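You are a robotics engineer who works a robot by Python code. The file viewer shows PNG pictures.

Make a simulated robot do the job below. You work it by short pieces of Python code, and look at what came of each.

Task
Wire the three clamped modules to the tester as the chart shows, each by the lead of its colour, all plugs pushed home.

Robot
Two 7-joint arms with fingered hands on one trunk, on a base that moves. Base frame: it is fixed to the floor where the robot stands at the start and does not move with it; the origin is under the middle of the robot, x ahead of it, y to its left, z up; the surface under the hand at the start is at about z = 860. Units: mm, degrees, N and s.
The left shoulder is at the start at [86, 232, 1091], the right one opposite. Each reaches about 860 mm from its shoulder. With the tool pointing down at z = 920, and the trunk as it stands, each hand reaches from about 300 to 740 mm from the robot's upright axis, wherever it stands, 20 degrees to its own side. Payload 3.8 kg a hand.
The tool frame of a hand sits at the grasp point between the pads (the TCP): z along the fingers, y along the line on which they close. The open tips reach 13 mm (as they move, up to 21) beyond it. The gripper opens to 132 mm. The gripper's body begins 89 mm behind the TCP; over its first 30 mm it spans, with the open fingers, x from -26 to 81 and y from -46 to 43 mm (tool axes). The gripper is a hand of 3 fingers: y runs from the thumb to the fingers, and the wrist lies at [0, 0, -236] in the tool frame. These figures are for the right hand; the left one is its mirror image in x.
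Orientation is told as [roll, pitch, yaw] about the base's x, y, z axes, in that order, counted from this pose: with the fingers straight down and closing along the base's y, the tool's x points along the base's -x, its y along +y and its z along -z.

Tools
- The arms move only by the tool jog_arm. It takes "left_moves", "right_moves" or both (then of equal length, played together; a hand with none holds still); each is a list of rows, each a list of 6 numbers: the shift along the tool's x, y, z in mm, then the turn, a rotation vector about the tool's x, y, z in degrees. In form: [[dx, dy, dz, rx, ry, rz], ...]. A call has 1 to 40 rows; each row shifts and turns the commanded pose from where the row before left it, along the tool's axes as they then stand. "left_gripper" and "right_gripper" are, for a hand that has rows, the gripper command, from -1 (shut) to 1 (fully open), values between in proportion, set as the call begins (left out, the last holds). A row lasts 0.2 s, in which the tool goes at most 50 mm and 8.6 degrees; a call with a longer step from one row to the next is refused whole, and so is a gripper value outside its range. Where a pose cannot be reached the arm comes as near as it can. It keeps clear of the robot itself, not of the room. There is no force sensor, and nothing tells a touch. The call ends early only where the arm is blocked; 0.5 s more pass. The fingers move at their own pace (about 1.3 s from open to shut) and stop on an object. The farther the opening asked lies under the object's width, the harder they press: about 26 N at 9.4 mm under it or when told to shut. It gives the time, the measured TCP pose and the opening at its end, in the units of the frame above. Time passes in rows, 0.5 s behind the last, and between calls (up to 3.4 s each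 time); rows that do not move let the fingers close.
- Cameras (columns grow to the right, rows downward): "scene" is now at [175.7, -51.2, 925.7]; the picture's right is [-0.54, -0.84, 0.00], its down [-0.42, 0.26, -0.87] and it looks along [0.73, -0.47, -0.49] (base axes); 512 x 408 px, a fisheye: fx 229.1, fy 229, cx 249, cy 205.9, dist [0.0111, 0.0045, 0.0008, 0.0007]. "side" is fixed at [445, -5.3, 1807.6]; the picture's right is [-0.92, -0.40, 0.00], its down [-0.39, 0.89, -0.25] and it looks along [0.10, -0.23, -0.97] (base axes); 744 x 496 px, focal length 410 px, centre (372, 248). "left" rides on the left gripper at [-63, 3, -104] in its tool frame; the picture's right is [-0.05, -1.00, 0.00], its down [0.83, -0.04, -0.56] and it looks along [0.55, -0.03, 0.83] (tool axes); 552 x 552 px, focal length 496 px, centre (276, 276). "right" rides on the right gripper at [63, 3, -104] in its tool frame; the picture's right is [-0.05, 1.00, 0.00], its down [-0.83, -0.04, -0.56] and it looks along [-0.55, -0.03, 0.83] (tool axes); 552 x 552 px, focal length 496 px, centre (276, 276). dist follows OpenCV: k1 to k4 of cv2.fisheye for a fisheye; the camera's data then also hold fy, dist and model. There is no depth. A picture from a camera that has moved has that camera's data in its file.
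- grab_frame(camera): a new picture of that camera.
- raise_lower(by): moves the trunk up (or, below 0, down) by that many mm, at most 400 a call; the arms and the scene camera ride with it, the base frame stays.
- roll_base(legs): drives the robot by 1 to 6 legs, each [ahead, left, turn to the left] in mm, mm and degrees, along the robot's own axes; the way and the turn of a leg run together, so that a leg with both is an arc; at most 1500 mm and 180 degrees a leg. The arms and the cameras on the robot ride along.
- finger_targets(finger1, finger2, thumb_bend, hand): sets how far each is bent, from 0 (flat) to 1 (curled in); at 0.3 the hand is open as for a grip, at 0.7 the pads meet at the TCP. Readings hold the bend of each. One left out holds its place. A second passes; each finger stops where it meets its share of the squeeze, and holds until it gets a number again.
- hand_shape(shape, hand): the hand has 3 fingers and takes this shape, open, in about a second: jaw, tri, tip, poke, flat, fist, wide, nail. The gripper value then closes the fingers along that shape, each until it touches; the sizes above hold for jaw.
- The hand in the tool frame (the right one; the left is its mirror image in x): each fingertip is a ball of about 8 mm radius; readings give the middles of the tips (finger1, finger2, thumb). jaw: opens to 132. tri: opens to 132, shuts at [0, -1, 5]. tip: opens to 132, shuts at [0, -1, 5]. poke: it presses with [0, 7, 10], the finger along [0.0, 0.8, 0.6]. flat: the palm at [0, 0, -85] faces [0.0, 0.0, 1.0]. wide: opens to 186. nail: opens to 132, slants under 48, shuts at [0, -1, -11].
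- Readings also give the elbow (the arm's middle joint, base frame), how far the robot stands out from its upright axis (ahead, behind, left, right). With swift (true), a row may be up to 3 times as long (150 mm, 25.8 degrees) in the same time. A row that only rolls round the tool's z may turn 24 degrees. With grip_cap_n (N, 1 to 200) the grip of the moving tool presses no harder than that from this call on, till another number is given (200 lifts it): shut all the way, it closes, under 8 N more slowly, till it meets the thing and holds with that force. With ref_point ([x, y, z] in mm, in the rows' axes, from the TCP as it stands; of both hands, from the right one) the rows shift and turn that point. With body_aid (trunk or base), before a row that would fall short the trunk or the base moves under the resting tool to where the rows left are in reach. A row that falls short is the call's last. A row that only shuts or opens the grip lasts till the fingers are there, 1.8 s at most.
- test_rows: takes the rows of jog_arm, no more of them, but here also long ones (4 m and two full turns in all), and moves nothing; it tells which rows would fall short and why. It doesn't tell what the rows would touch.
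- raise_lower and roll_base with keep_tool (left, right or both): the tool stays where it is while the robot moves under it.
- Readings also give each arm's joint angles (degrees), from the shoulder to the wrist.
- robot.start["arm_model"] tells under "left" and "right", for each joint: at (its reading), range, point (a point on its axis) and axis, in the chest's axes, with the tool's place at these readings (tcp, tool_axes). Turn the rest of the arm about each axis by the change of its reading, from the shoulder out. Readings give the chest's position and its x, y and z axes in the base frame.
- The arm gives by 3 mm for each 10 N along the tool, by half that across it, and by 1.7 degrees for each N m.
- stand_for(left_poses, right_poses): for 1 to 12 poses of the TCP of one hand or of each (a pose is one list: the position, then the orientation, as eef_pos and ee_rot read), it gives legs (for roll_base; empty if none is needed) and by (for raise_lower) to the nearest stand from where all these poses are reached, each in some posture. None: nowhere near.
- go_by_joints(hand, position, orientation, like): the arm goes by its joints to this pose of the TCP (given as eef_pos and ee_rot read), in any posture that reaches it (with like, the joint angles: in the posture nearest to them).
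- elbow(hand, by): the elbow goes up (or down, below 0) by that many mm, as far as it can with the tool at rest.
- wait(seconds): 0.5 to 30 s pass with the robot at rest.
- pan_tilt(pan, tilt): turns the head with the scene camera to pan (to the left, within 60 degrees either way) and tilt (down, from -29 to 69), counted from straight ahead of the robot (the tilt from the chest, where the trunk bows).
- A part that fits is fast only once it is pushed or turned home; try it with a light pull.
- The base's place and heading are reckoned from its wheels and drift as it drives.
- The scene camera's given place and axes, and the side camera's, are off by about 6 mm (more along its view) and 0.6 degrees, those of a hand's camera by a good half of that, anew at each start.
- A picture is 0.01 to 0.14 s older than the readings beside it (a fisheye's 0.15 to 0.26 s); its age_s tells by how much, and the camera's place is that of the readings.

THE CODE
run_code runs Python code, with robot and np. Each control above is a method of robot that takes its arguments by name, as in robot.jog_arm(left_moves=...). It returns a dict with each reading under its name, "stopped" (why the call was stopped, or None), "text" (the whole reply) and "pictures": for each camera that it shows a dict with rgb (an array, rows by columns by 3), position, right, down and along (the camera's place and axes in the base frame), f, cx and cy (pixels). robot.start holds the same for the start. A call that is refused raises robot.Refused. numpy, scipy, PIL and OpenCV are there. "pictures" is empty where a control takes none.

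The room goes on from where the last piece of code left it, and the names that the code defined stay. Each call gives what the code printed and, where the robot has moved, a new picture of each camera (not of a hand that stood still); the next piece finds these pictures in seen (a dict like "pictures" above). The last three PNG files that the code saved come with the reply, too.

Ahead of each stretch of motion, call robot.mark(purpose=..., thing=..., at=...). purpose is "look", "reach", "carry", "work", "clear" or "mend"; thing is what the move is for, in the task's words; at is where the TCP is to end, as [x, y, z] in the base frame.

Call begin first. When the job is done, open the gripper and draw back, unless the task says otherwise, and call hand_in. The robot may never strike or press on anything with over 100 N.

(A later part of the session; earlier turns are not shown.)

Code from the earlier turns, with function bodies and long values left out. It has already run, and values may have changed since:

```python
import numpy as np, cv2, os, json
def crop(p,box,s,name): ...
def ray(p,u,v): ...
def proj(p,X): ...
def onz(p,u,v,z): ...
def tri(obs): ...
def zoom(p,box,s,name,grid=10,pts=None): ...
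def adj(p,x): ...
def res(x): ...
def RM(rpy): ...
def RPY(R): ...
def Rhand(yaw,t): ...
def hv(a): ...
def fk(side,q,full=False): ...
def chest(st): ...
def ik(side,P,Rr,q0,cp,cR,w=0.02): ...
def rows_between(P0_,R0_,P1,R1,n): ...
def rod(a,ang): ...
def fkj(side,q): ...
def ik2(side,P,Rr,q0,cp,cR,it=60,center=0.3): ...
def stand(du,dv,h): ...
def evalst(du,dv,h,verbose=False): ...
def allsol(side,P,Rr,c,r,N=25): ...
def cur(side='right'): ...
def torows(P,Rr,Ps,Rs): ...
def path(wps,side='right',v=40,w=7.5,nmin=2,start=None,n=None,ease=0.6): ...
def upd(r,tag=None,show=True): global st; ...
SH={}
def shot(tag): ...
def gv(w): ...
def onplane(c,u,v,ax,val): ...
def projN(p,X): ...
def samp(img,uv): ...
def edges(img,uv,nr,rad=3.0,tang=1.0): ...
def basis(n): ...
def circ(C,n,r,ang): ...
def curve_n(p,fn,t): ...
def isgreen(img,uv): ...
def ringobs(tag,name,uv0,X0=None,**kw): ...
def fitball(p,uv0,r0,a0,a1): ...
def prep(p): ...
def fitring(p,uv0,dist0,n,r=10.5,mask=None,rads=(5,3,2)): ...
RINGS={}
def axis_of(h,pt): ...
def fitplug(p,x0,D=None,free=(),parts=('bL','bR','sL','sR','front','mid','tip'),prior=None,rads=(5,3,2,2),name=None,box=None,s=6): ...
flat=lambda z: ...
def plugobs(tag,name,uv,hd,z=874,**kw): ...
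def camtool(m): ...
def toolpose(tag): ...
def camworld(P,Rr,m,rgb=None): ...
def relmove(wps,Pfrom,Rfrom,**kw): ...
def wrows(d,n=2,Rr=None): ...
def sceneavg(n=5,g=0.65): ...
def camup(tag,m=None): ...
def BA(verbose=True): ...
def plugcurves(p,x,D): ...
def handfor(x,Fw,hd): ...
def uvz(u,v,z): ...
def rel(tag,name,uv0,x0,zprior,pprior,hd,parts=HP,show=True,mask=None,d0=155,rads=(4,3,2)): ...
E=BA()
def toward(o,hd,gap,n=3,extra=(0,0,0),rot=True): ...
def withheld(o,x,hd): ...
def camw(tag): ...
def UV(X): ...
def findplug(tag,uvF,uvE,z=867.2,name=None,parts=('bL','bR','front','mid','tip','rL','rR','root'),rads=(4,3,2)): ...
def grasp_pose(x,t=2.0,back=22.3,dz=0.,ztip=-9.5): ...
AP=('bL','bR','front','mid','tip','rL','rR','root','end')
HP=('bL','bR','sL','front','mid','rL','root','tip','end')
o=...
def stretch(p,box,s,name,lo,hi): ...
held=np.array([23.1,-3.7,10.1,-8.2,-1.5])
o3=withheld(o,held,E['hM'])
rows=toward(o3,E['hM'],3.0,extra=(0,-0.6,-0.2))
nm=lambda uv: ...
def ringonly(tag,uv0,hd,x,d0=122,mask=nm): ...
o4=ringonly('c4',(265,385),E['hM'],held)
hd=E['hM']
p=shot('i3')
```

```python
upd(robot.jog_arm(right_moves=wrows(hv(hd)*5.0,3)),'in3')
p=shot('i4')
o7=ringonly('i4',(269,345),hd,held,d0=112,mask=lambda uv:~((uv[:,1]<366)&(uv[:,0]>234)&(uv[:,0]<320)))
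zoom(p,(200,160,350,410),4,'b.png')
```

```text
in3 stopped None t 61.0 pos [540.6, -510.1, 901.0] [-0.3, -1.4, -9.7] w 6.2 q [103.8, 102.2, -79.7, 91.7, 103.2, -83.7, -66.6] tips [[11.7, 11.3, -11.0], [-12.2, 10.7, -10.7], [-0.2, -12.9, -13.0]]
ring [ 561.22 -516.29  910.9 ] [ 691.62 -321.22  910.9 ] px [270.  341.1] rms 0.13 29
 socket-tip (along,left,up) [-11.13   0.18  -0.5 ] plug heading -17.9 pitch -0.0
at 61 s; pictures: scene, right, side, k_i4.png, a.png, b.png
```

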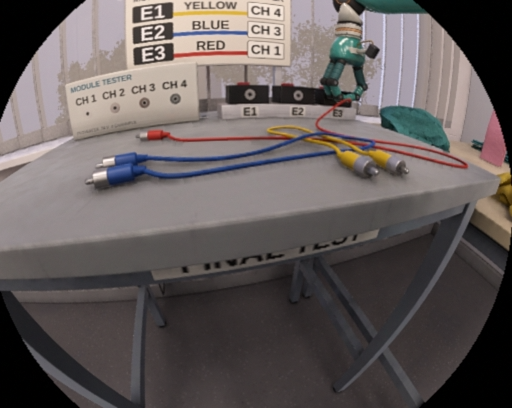

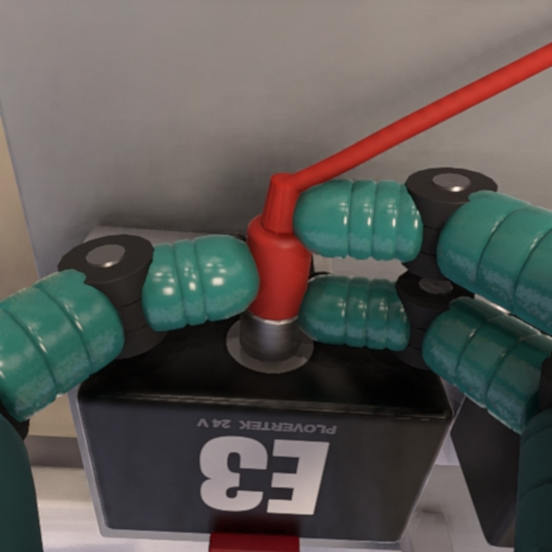

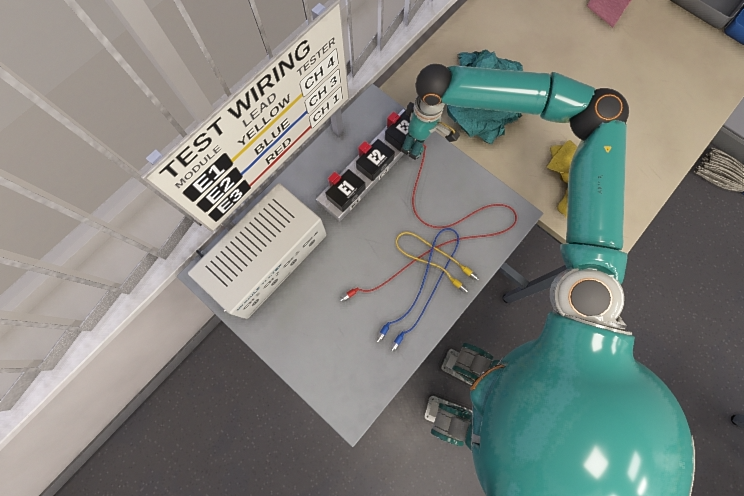

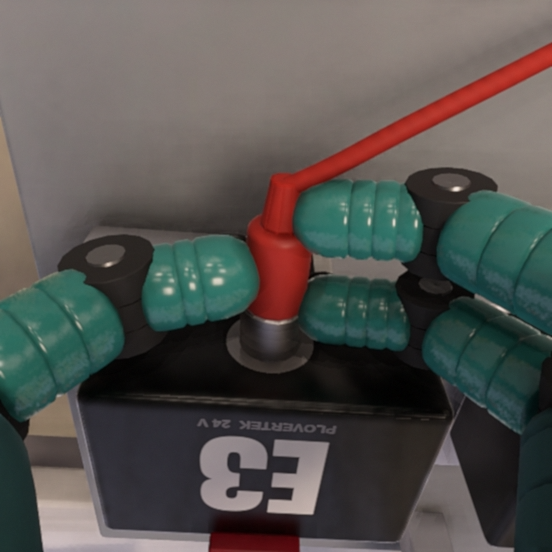

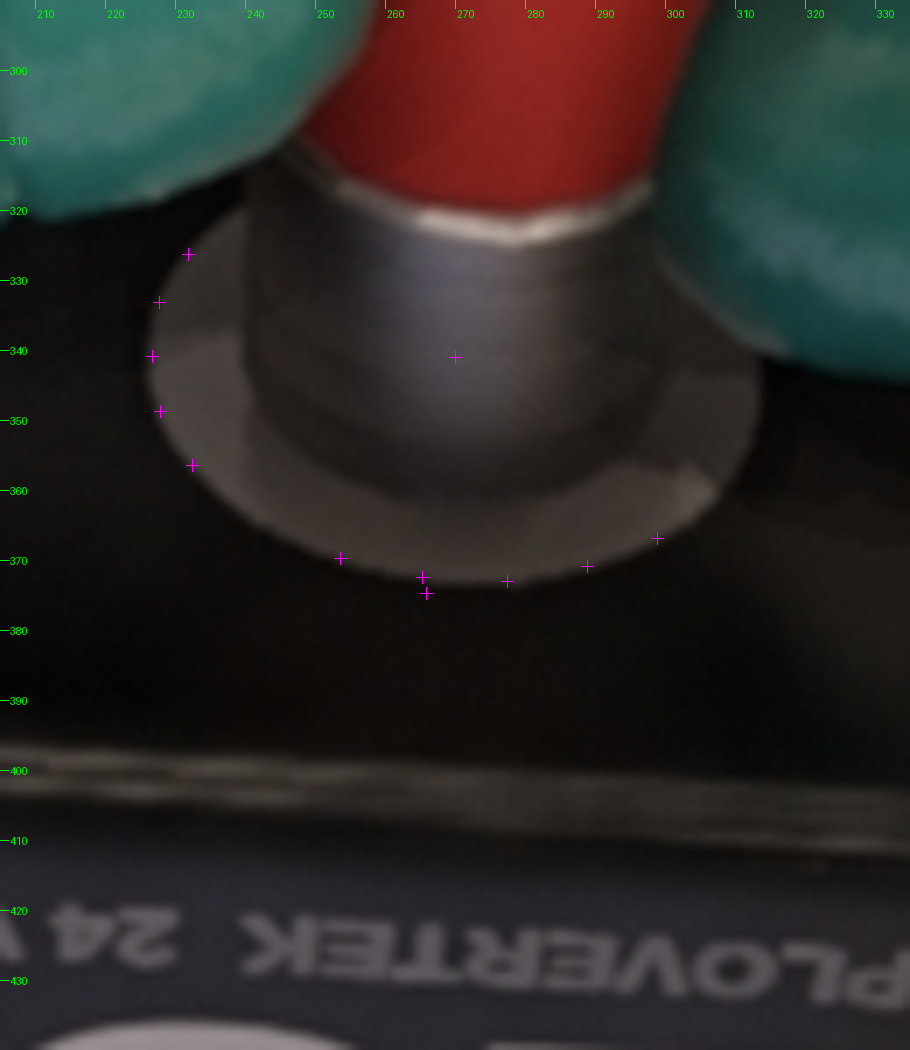

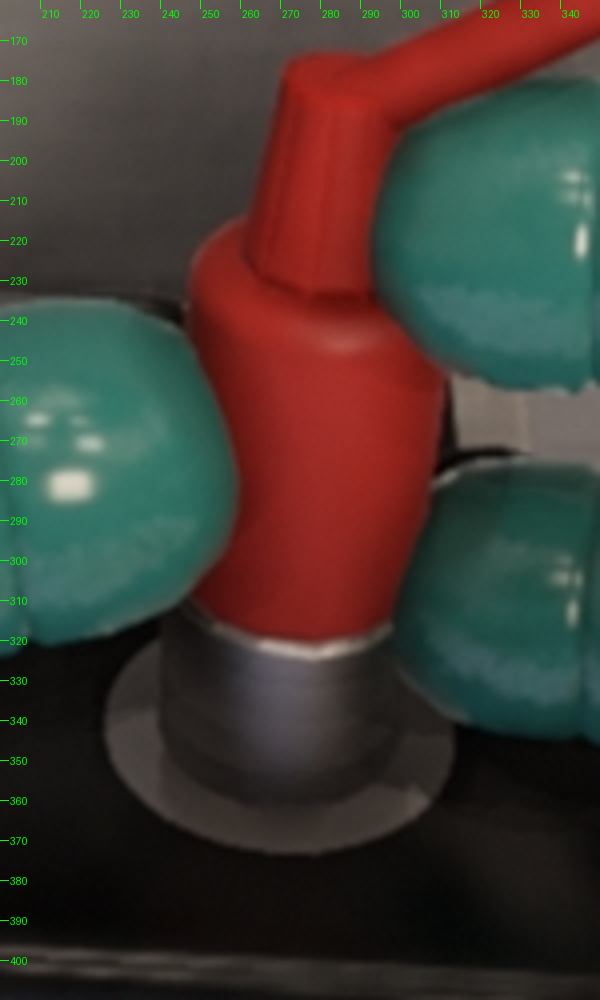

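```python
upd(robot.jog_arm(right_moves=wrows(hv(hd)*2.5,2)),'seat')
p=shot('i5')
m5_=lambda uv:~((uv[:,1]<364)&(uv[:,0]>234)&(uv[:,0]<320))
o8=ringonly('i5',(270,339),hd,held,d0=112,mask=m5_)
def shift(t0,t1,box):
    x0,y0,x1,y1=box;A=cv2.cvtColor(np.asarray(SH[t0]['p']['rgb'],np.uint8),cv2.COLOR_RGB2GRAY).astype(np.float32);Bm=cv2.cvtColor(np.asarray(SH[t1]['p']['rgb'],np.uint8),cv2.COLOR_RGB2GRAY).astype(np.float32)
    m=24;r=cv2.matchTemplate(Bm[max(y0-m,0):y1+m,x0-m:x1+m],A[y0:y1,x0:x1],cv2.TM_CCOEFF_NORMED);j,i=np.unravel_index(r.argmax(),r.shape)
    def sub(a,b,c): return 0.5*(a-c)/(a-2*b+c)
    try: return np.array([i-m+sub(r[j,i-1],r[j,i],r[j,i+1]),j-m+sub(r[j-1,i],r[j,i],r[j+1,i]),r.max()])
    except: return np.array([i-m,j-m,r.max()])
print('module text shift px',shift('i4','i5',(190,410,340,460)),'plug rear shift',shift('i4','i5',(245,165,290,235)))
zoom(p,(200,160,350,410),4,'b.png')
```

```text
seat stopped None t 61.6 pos [541.1, -510.2, 901.0] [-0.3, -1.3, -9.7] w 6.2 q [103.8, 101.9, -79.7, 91.3, 103.2, -83.9, -66.7] tips [[11.7, 11.3, -11.0], [-12.2, 10.7, -10.7], [-0.2, -12.9, -13.0]]
ring [ 561.64 -516.69  911.71] [ 692.14 -321.47  911.71] px [269.64 339.36] rms 0.09 29
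 socket-tip (along,left,up) [-11.85   0.03  -0.3 ] plug heading -17.8 pitch -0.2
module text shift px [-0.47 -1.69  0.99] plug rear shift [ 0.1  -0.87  0.99]
at 62 s; pictures: scene, side, k_i5.png, a.png, b.png
```

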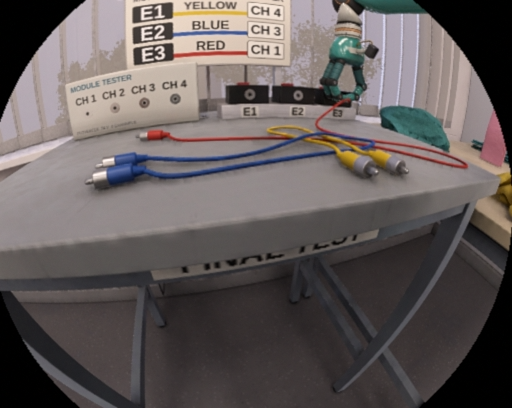

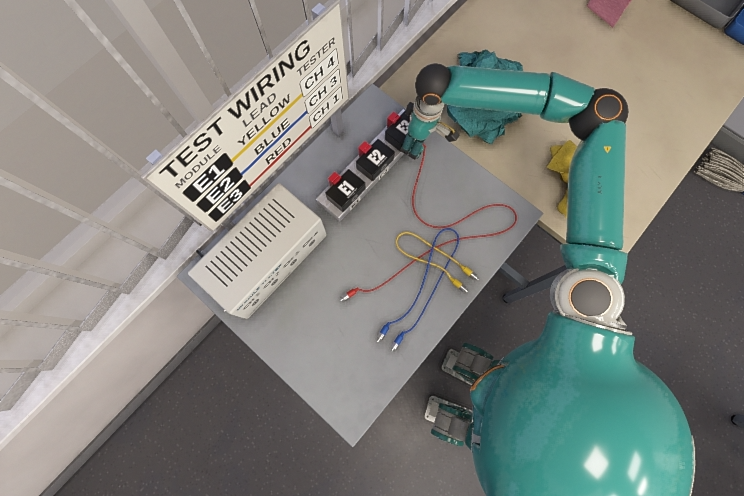

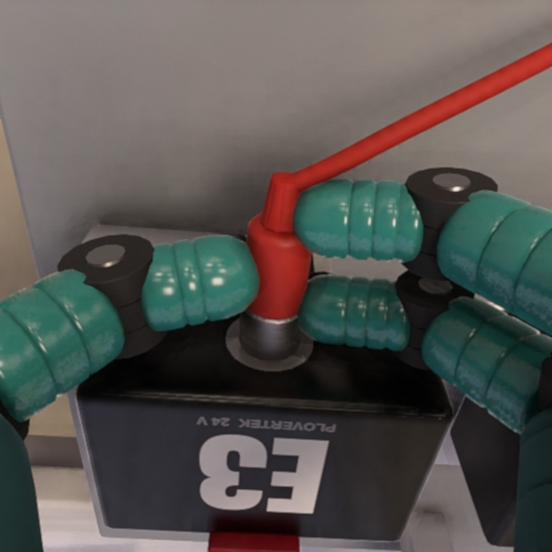

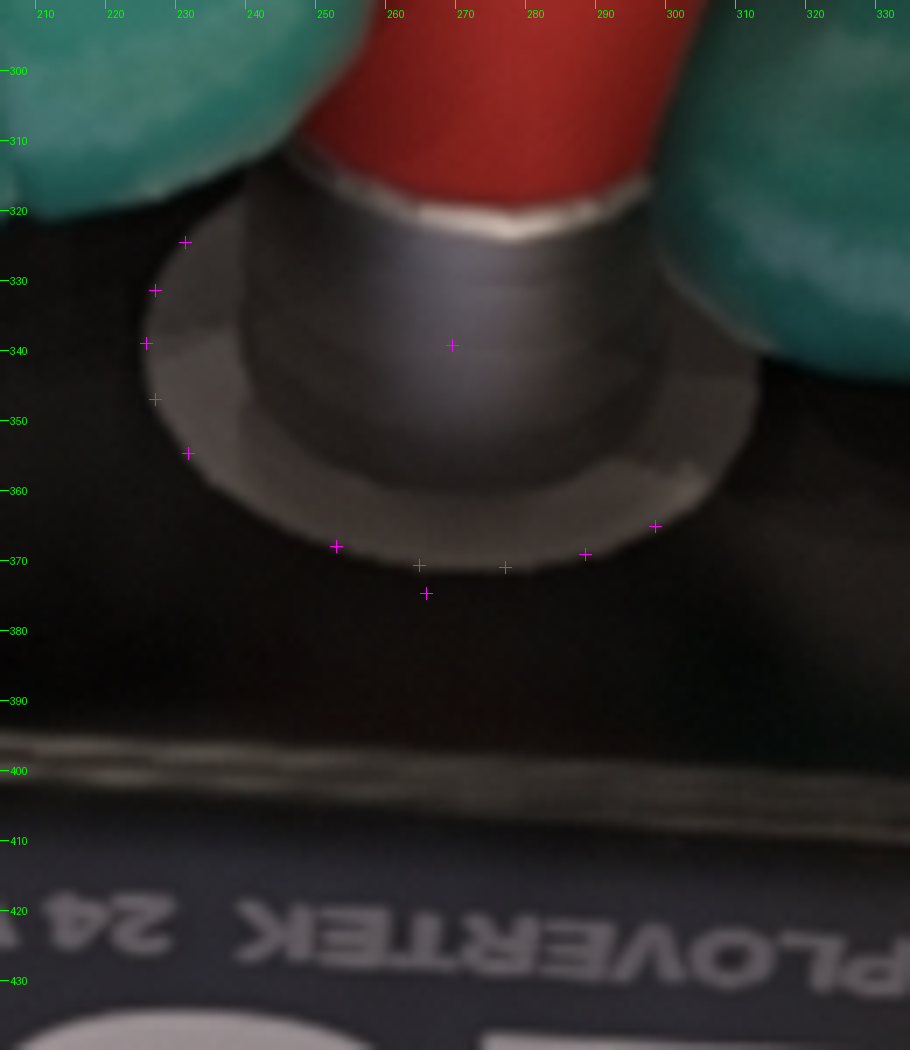

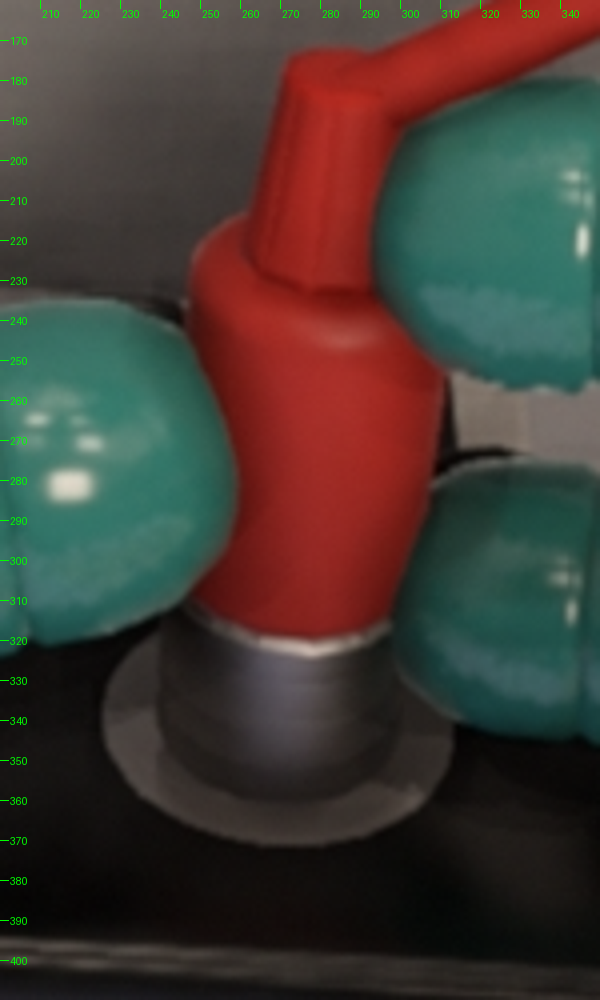

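```python
upd(robot.jog_arm(right_moves=wrows(-hv(hd)*7.3,3)),'pull')
p=shot('i6')
o9=ringonly('i6',(270,343),hd,held,d0=112,mask=lambda uv:~((uv[:,1]<368)&(uv[:,0]>234)&(uv[:,0]<320)))
print('module text shift px',shift('i5','i6',(190,410,340,460)),'plug rear shift',shift('i5','i6',(245,165,290,235)),'shell joint',shift('i5','i6',(255,310,295,330)))
```

```text
pull stopped None t 62.8 pos [540.5, -509.6, 901.4] [-0.3, -1.6, -9.9] w 6.1 q [103.7, 102.5, -79.5, 92.2, 103.1, -83.7, -66.3] tips [[12.8, 11.1, -10.7], [-12.2, 9.3, -9.7], [-0.4, -13.5, -11.6]]
ring [ 561.38 -516.24  911.07] [ 691.76 -321.12  911.07] px [268.33 340.38] rms 0.08 26
 socket-tip (along,left,up) [-10.93  -0.2   -0.96] plug heading -17.9 pitch 0.1
module text shift px [-1.16  0.45  0.99] plug rear shift [-1.48  2.05  0.97] shell joint [-1.5   1.49  0.95]
at 63 s; pictures: scene, side, k_i6.png, a.png
```

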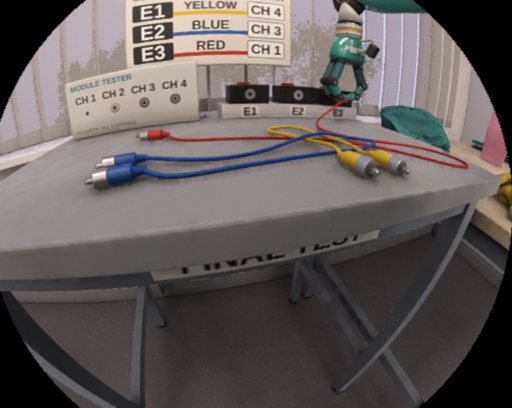

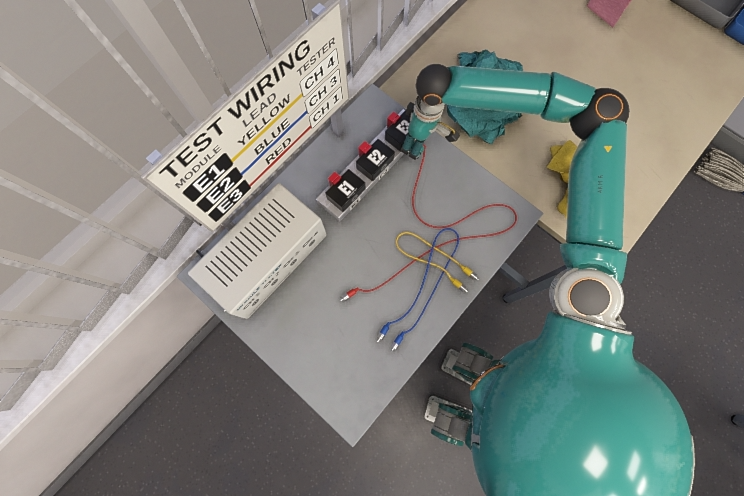

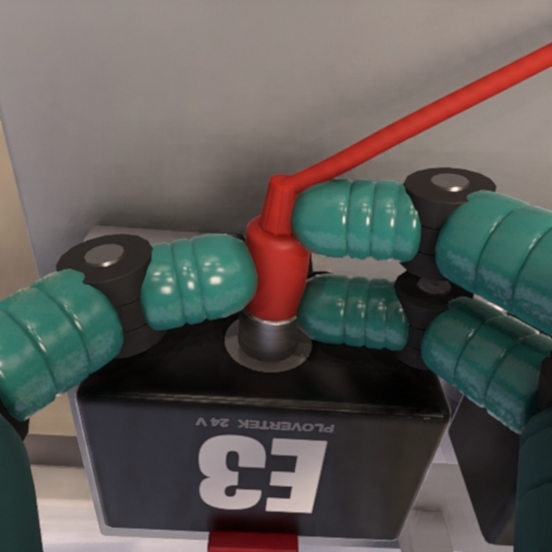

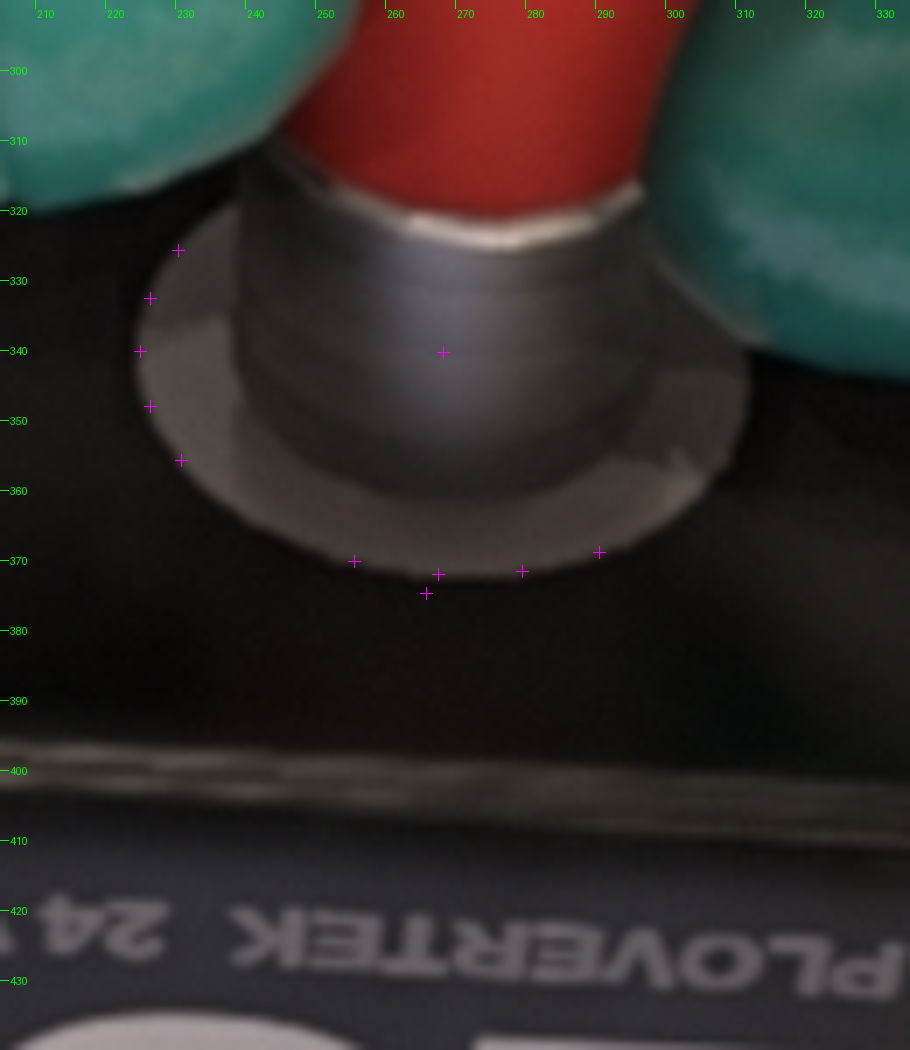

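```python
RINGS.pop(('h3','CH3'),None)
cw=camw('l1');e_=onz(cw,416,69,867.2);m_=onz(cw,418,100,867.2);print(UV(e_),UV(m_))
lc2=robot.grab_frame(camera='left')['pictures']['left'];zoom(lc2,(240,400,380,500),7,'b.png')
sd2=robot.grab_frame(camera='side')['pictures']['side']
hdR=52.;G=e_+hv(hdR)*(43.4-22.3)
robot.mark(purpose='clear',thing='red plug in module E3',at=[float(a) for a in uvz(655,-318,930)])
upd(robot.jog_arm(right_moves=[[0]*6],right_gripper=gv(26)),'open')
P,Rr=cur()
rows=path([[*(P+[0,0,24]-hv(hd)*3),0,-1.6,-9.9],[*uvz(615,-230,938),0,-2,5],[*uvz(565,-10,915),0,-2,44],[G[0],G[1],886,0,-2,hdR]],v=38,w=7.5)
print(len(rows),robot.test_rows(right_moves=rows)['text'],UV(G))
```

```text
[548.62  35.32 867.2 ] [550.42  45.09 867.2 ]
open stopped None t 64.0 pos [539.0, -510.0, 899.9] [-0.3, -1.5, -9.9] w 26.0 q [103.7, 102.5, -79.5, 92.3, 103.1, -83.7, -66.2] tips [[11.5, 20.6, -10.6], [-12.5, 20.7, -10.9], [-0.2, -22.1, -12.5]]
14 every row is in reach
right fingertips at the last pose, as now bent (base frame): [[520.0, -114.0, 898.0], [535.0, -95.0, 899.0], [562.0, -131.0, 900.0]] [555.94  55.11 867.2 ]
at 64 s; pictures: scene, right, side, b.png
```

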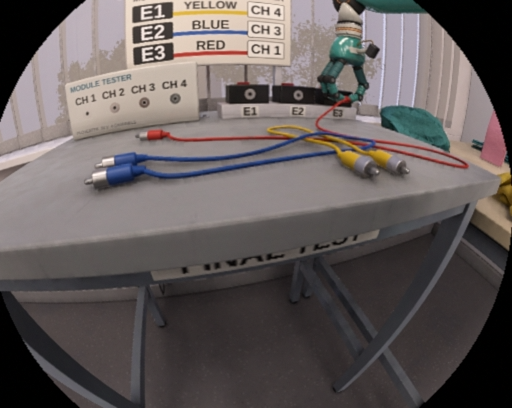

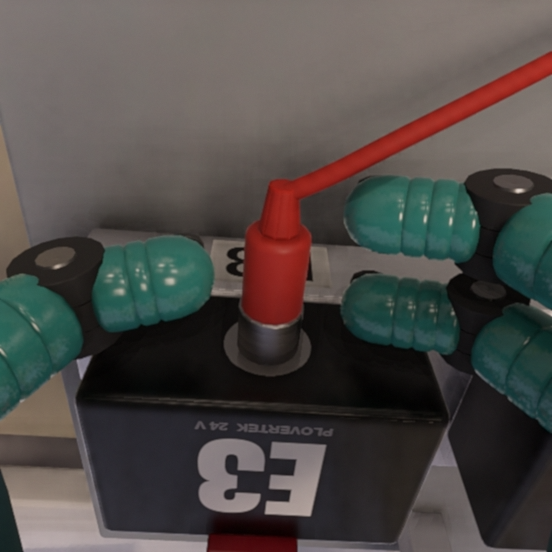

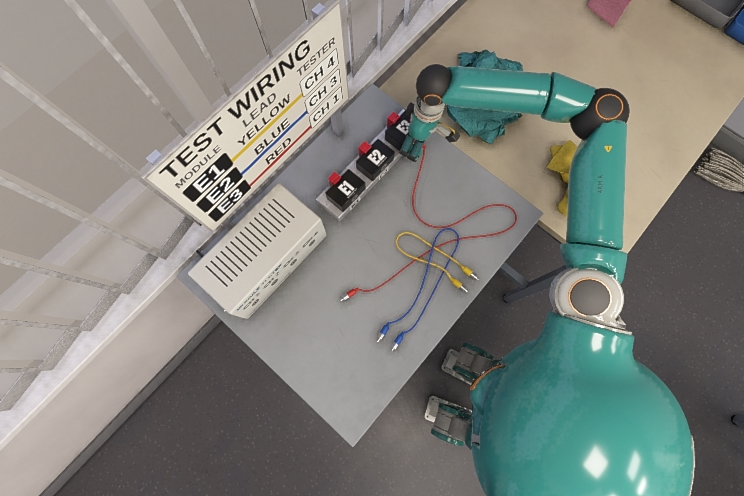

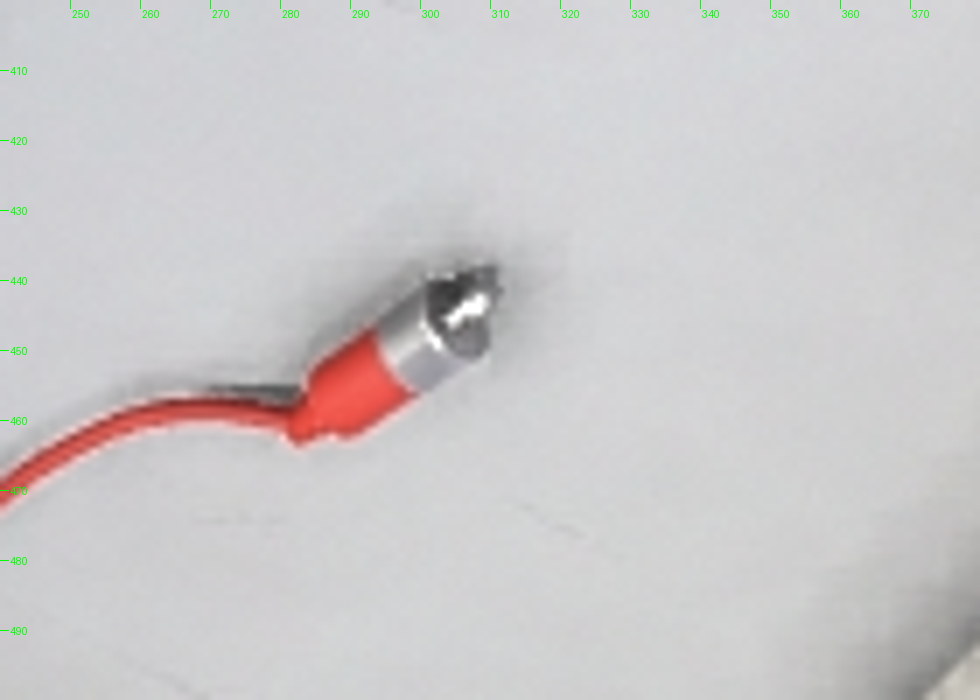

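```python
p=shot('seat1')
o=rel('seat1','E3',(267.5,344),[24,-3.6,9,-7.5,-1.5],(9,0.02),(-1.5,3),E['hM'],d0=113,mask=lambda uv:~((uv[:,1]<371)&(uv[:,0]>234)&(uv[:,0]<308)),parts=('bL','bR','sL','sR','mid','rL','rR','root','end'))
f_=onz(lc2,305.5,445,867.2);e2=onz(lc2,282,460.5,867.2);hdR=np.degrees(np.arctan2(*(f_-e2)[1::-1]));print(UV(f_),UV(e2),hdR,np.linalg.norm(f_-e2))
hdR=(hdR+62)/2;G=e_+hv(hdR)*(43.4-22.3)
P,Rr=cur()
rows=path([[*(P+[0,0,24]-hv(hd)*3),0,-1.6,-9.9],[*uvz(615,-230,938),0,-2,8],[*uvz(562,-10,915),0,-2,52],[G[0],G[1],884,0,-2,hdR]],v=38,w=7.5)
robot.mark(purpose='reach',thing='red lead, second plug',at=[float(G[0]),float(G[1]),858])
upd(robot.jog_arm(right_moves=rows),'over')
p=shot('r1')
```

```text
ring [ 560.69 -516.54  911.06] rms 0.14 37 | held [23.99 -4.11  9.42 -8.09 -1.63] rms 0.49 
 socket-tip (along,left,up) [-11.45  -0.06   0.47] plug heading -17.9 pitch -0.1
[557.02  85.63 867.2 ] [544.94  47.8  867.2 ] 54.59362954138489 39.70534166496229
over stopped None t 67.3 pos [542.6, -116.6, 885.9] [0.1, -1.9, 58.3] w 26.8 q [117.4, 59.5, -78.7, 106.3, 98.9, -84.8, -75.5] tips [[11.5, 20.6, -10.6], [-12.5, 20.7, -10.9], [-0.1, -22.5, -11.8]]
at 67 s; pictures: scene, right, side, k_seat1.png, a.png, k_r1.png
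```

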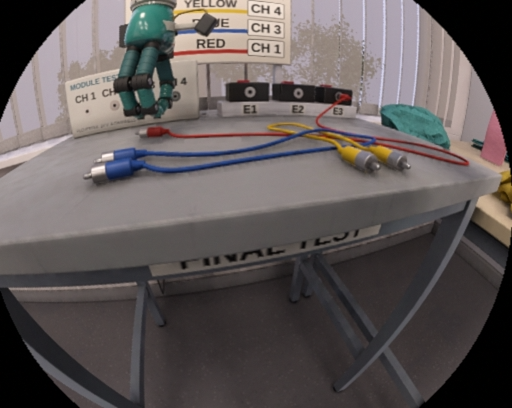

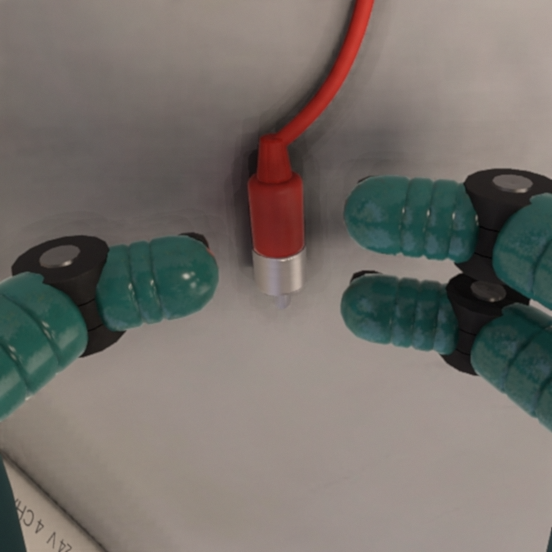

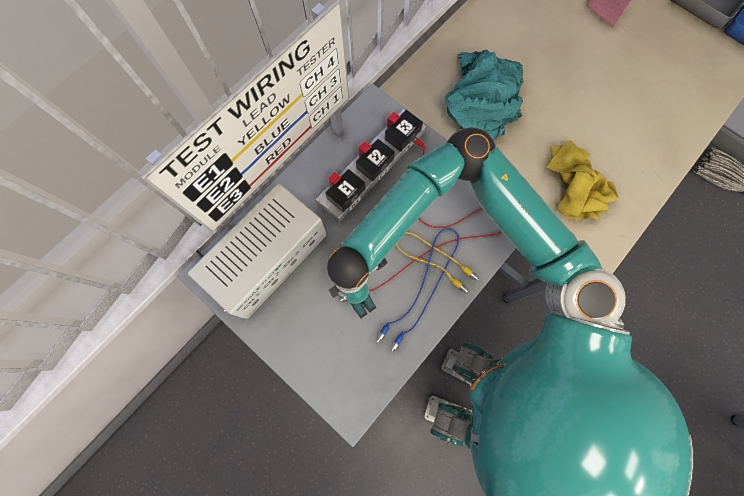

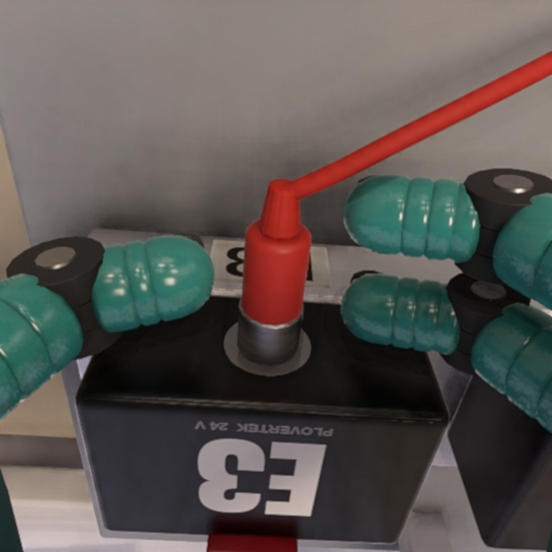

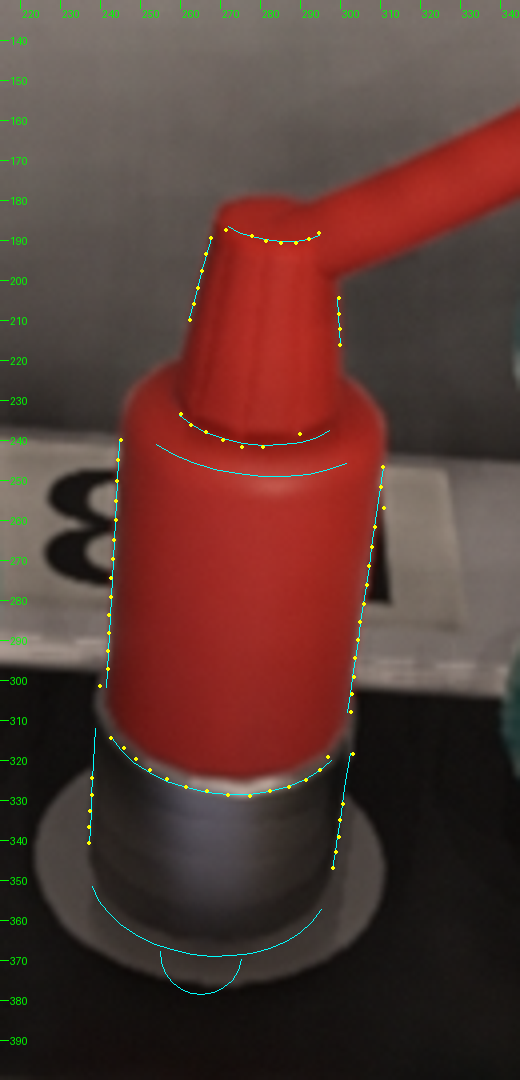

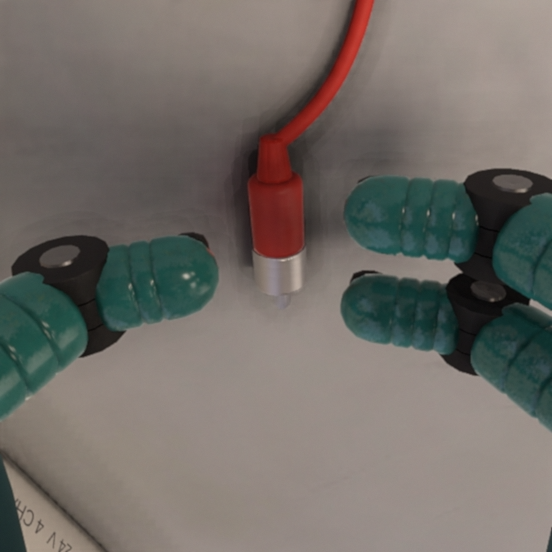

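```python
x=findplug('r1',(280,284),(273,141),name='a.png')
def godown(tag,x,n=4,back=22.3,z=856.2,t=2.0):
    P,Rr=toolpose(tag);Rg=Rhand(x[3],t);Pg=np.array(x[:3])-Rg@np.array([-back,-0.6,-10.0]);Pg[2]=z
    g=[*Pg,0,-t,x[3]];mid=[Pg[0],Pg[1],z+0.45*(P[2]-z),0,-t,x[3]]
    return relmove([mid,g],P,Rr,n=n)
rows=godown('r1',x,n=5);print(np.array(rows).round(1))
upd(robot.jog_arm(right_moves=rows),'down')
p=shot('r2')
def intool(tag,x0=(22.3,-0.6,10,0,-2),name='b.png',parts=AP,rads=(10,6,4,3,2),zp=None):
    t=RPY(toolpose(tag)[1])[1]
    x,rms,sd_=fitplug(camup(tag),list(x0),parts=parts,prior=lambda x:np.array([(x[4]-t)*5]+([] if zp is None else [(x[2]-zp)*2])),rads=rads,name=name,box=(215,160,345,390),s=4);print(tag,'in tool',x,'rms %.2f'%rms,'tcp z',toolpose(tag)[0][2].round(1));return x
xt=intool('r2')
```

```text
r1 plug [556.31 -96.06 867.3   58.38   0.01] uv [559.18  77.62 867.3 ] rms 0.58 len 43.5
[[-0.9  0.   4.3  0.1 -0.   0. ]
 [-1.   0.   6.8  0.1 -0.   0. ]
 [-0.1  0.   7.5  0.  -0.   0. ]
 [ 0.2  0.   6.8  0.   0.   0. ]
 [ 0.2  0.   4.3  0.   0.   0. ]]
down stopped None t 68.6 pos [542.4, -111.9, 857.3] [0.2, -2.0, 58.3] w 26.8 q [115.8, 58.2, -81.2, 106.4, 96.4, -81.6, -74.9] tips [[11.5, 20.6, -10.6], [-12.5, 20.7, -10.9], [-0.1, -22.5, -11.8]]
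r2 in tool [20.81 -2.31 10.44 -0.05 -2.1 ] rms 0.53 tcp z 856.7
at 69 s; pictures: scene, right, side, a.png, k_r2.png, b.png
```

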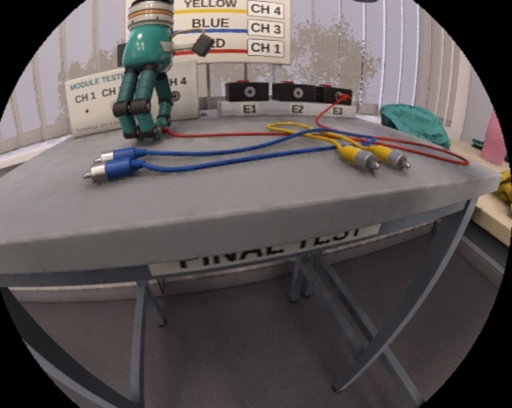

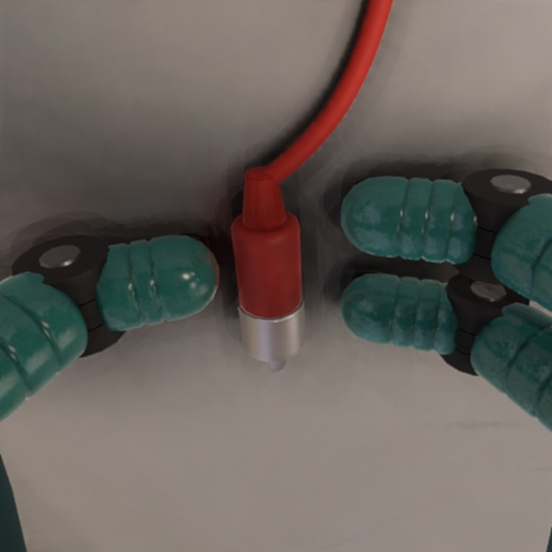

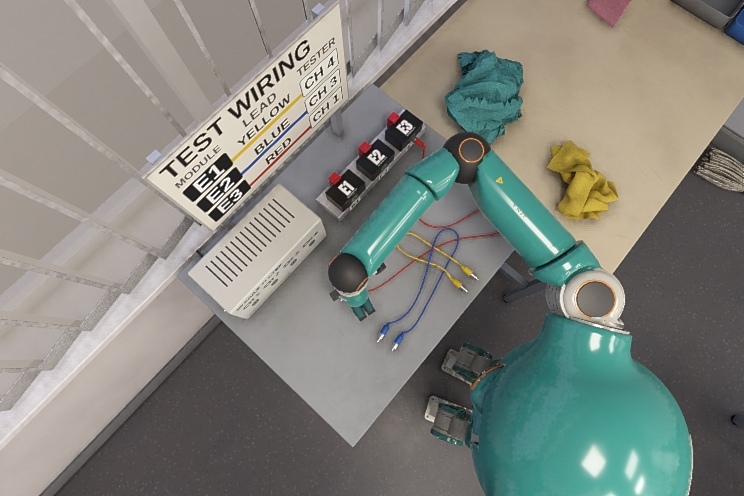

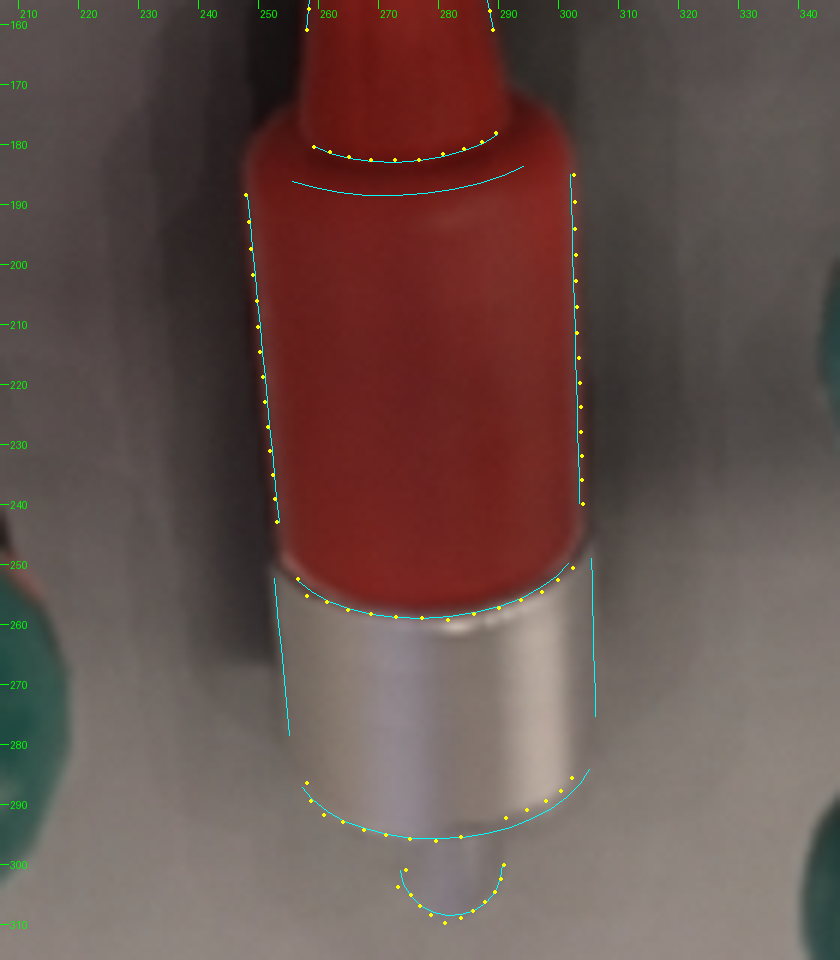

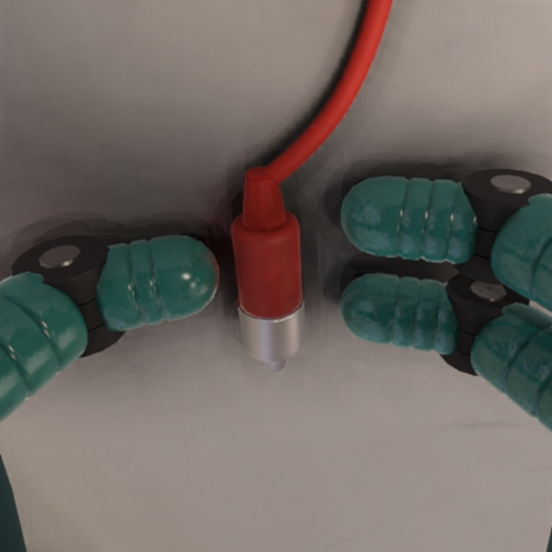

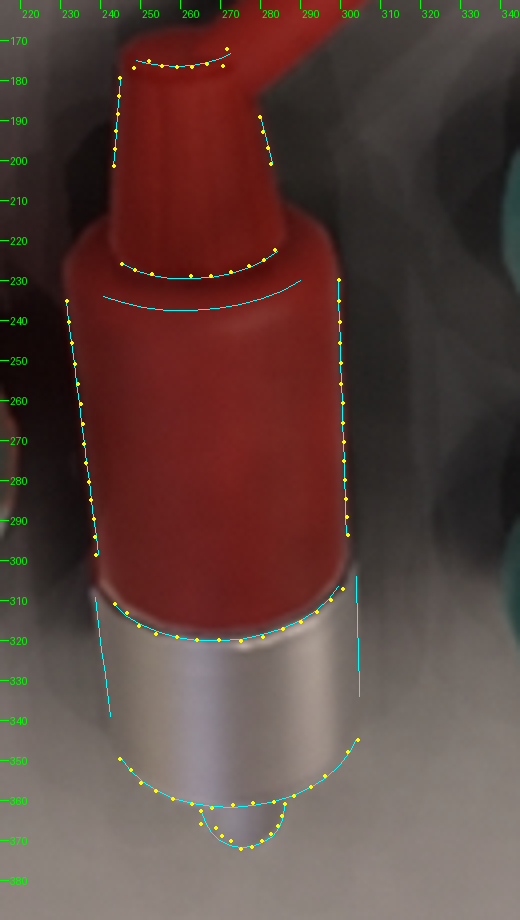

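```python
upd(robot.jog_arm(right_moves=[[1.9,-0.8,0,0,0,0]]+[[0]*6]*5,right_gripper=-1),'grip')
p=shot('g4')
xg=intool('g4',(22.3,-3,10.2,-5,-2),parts=HP,zp=10.2,rads=(8,5,3,2))
```

```text
grip stopped None t 70.3 pos [543.4, -116.2, 856.4] [0.2, -2.0, 58.3] w 8.2 q [115.6, 58.6, -81.2, 106.6, 96.4, -81.5, -75.0] tips [[11.9, 9.9, -11.9], [-11.9, 10.5, -10.9], [0.6, -12.3, -12.7]]
g4 in tool [23.15 -3.73 10.84 -7.41 -2.1 ] rms 0.67 tcp z 857.0
at 71 s; pictures: scene, right, side, k_g4.png, b.png
```

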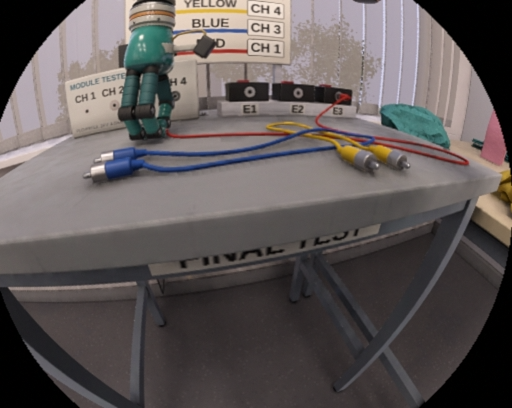

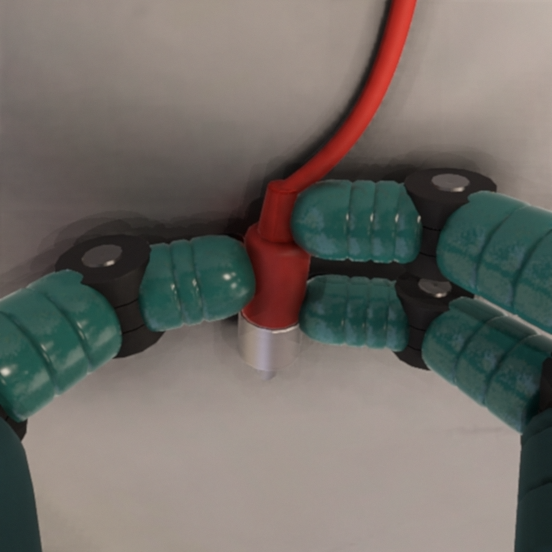

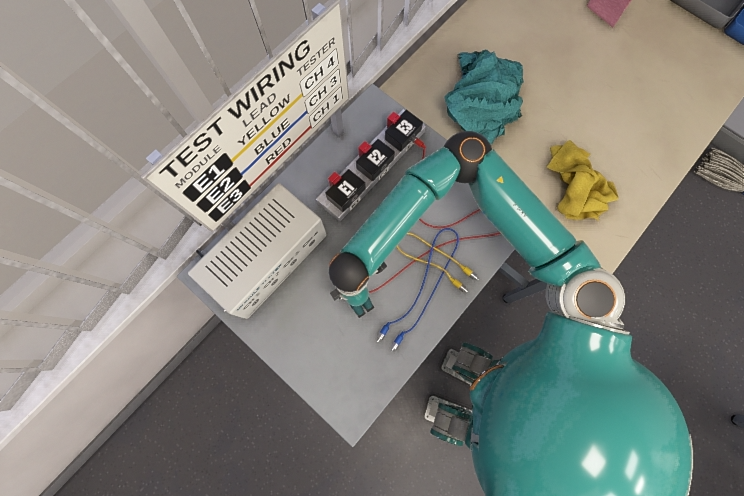

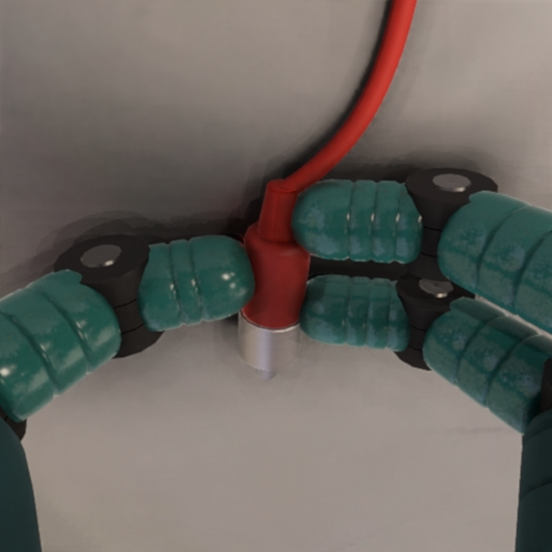

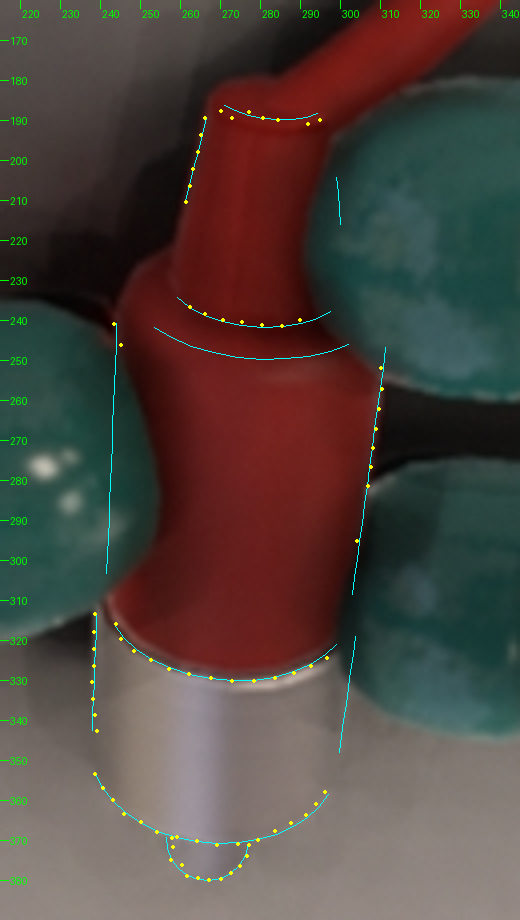

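```python
ringobs('c3','E3',(275.5,423.3),X0=E['so']['E3'])
E=BA()
held=np.array([23.3,-3.7,10.5,-7.9,-2.0]);hd=E['hT']
pre=handfor(held,E['so']['CH1']+[0,0,0.5]-hv(hd)*(10+14),hd);print(np.array(pre),UV(pre[:3]))
P,Rr=toolpose('g4')
robot.mark(purpose='carry',thing='red lead to tester CH 1',at=[float(a) for a in pre[:3]])
rows=relmove([[*(P+[0,0,14]),0,-2,57],[*uvz(592,165,895),0,-2,15],pre],P,Rr,v=20,w=6.5);print(len(rows))
print(robot.test_rows(right_moves=rows)['text'])
```

```text
c3 E3 [ 557.03 -514.4   915.11] uv [275.54 423.13] d 137.7 d0 143.5 rms 0.09 72
cost 15.5 n 112 
mount [-5.6  -0.24  3.12 -0.11  0.09  0.03] [0.64 0.52 1.1  0.14 0.13 0.24] 
scale,zplug,zsock 1.0018 [867.24 910.83] [0.   0.6  1.33] 
tester [691.13 122.51 -17.54  59.94] [0.91 1.22 0.24 0.27] mod [ 691.35 -217.3   -17.68  104.93] [1.02 0.61 0.16 0.3 ] drift [ 1.26 -0.6  -0.09]
[677.9    7.04 900.02   0.    -2.02  -9.64] [643.67 212.81 900.02]
13
every row is in reach
right fingertips at the last pose, as now bent (base frame): [[667.0, 19.0, 911.0], [690.0, 15.0, 911.0], [675.0, -6.0, 913.0]]
at 71 s; pictures: scene, side
```

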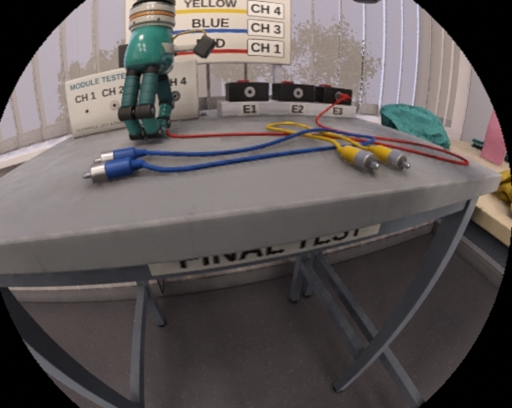

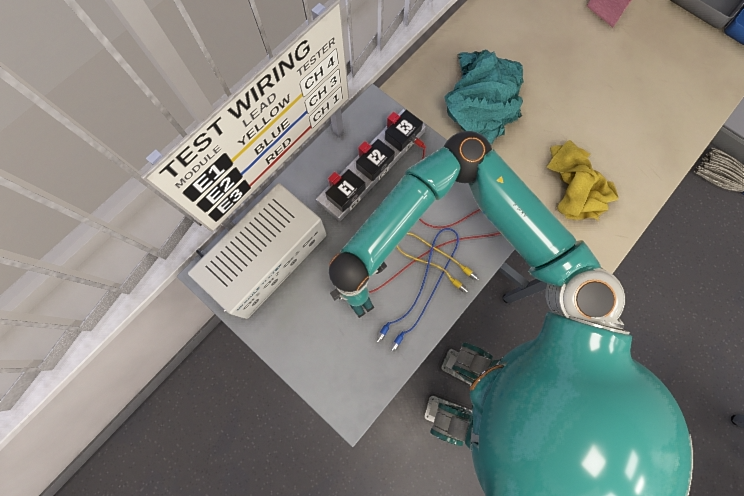

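```python
ext=wrows(hv(hd)*33,1,Rr=RM(pre[3:]))
t_=robot.test_rows(right_moves=rows+ext)['text'];print(t_)
if 'every row' in t_:
    upd(robot.jog_arm(right_moves=rows),'carry')
    p=shot('c5')
    zoom(p,(190,160,370,470),3,'b.png')
```

```text
every row is in reach
right fingertips at the last pose, as now bent (base frame): [[698.0, 9.0, 912.0], [722.0, 5.0, 912.0], [706.0, -16.0, 913.0]]
carry stopped None t 73.9 pos [677.3, 6.3, 900.8] [-0.2, -2.3, -9.6] w 6.4 q [124.2, 24.1, -81.8, 48.3, 98.2, -89.7, -29.5] tips [[11.3, 11.2, -11.2], [-11.9, 9.9, -9.9], [0.6, -12.3, -12.7]]
at 74 s; pictures: scene, right, side, k_c5.png, b.png
```

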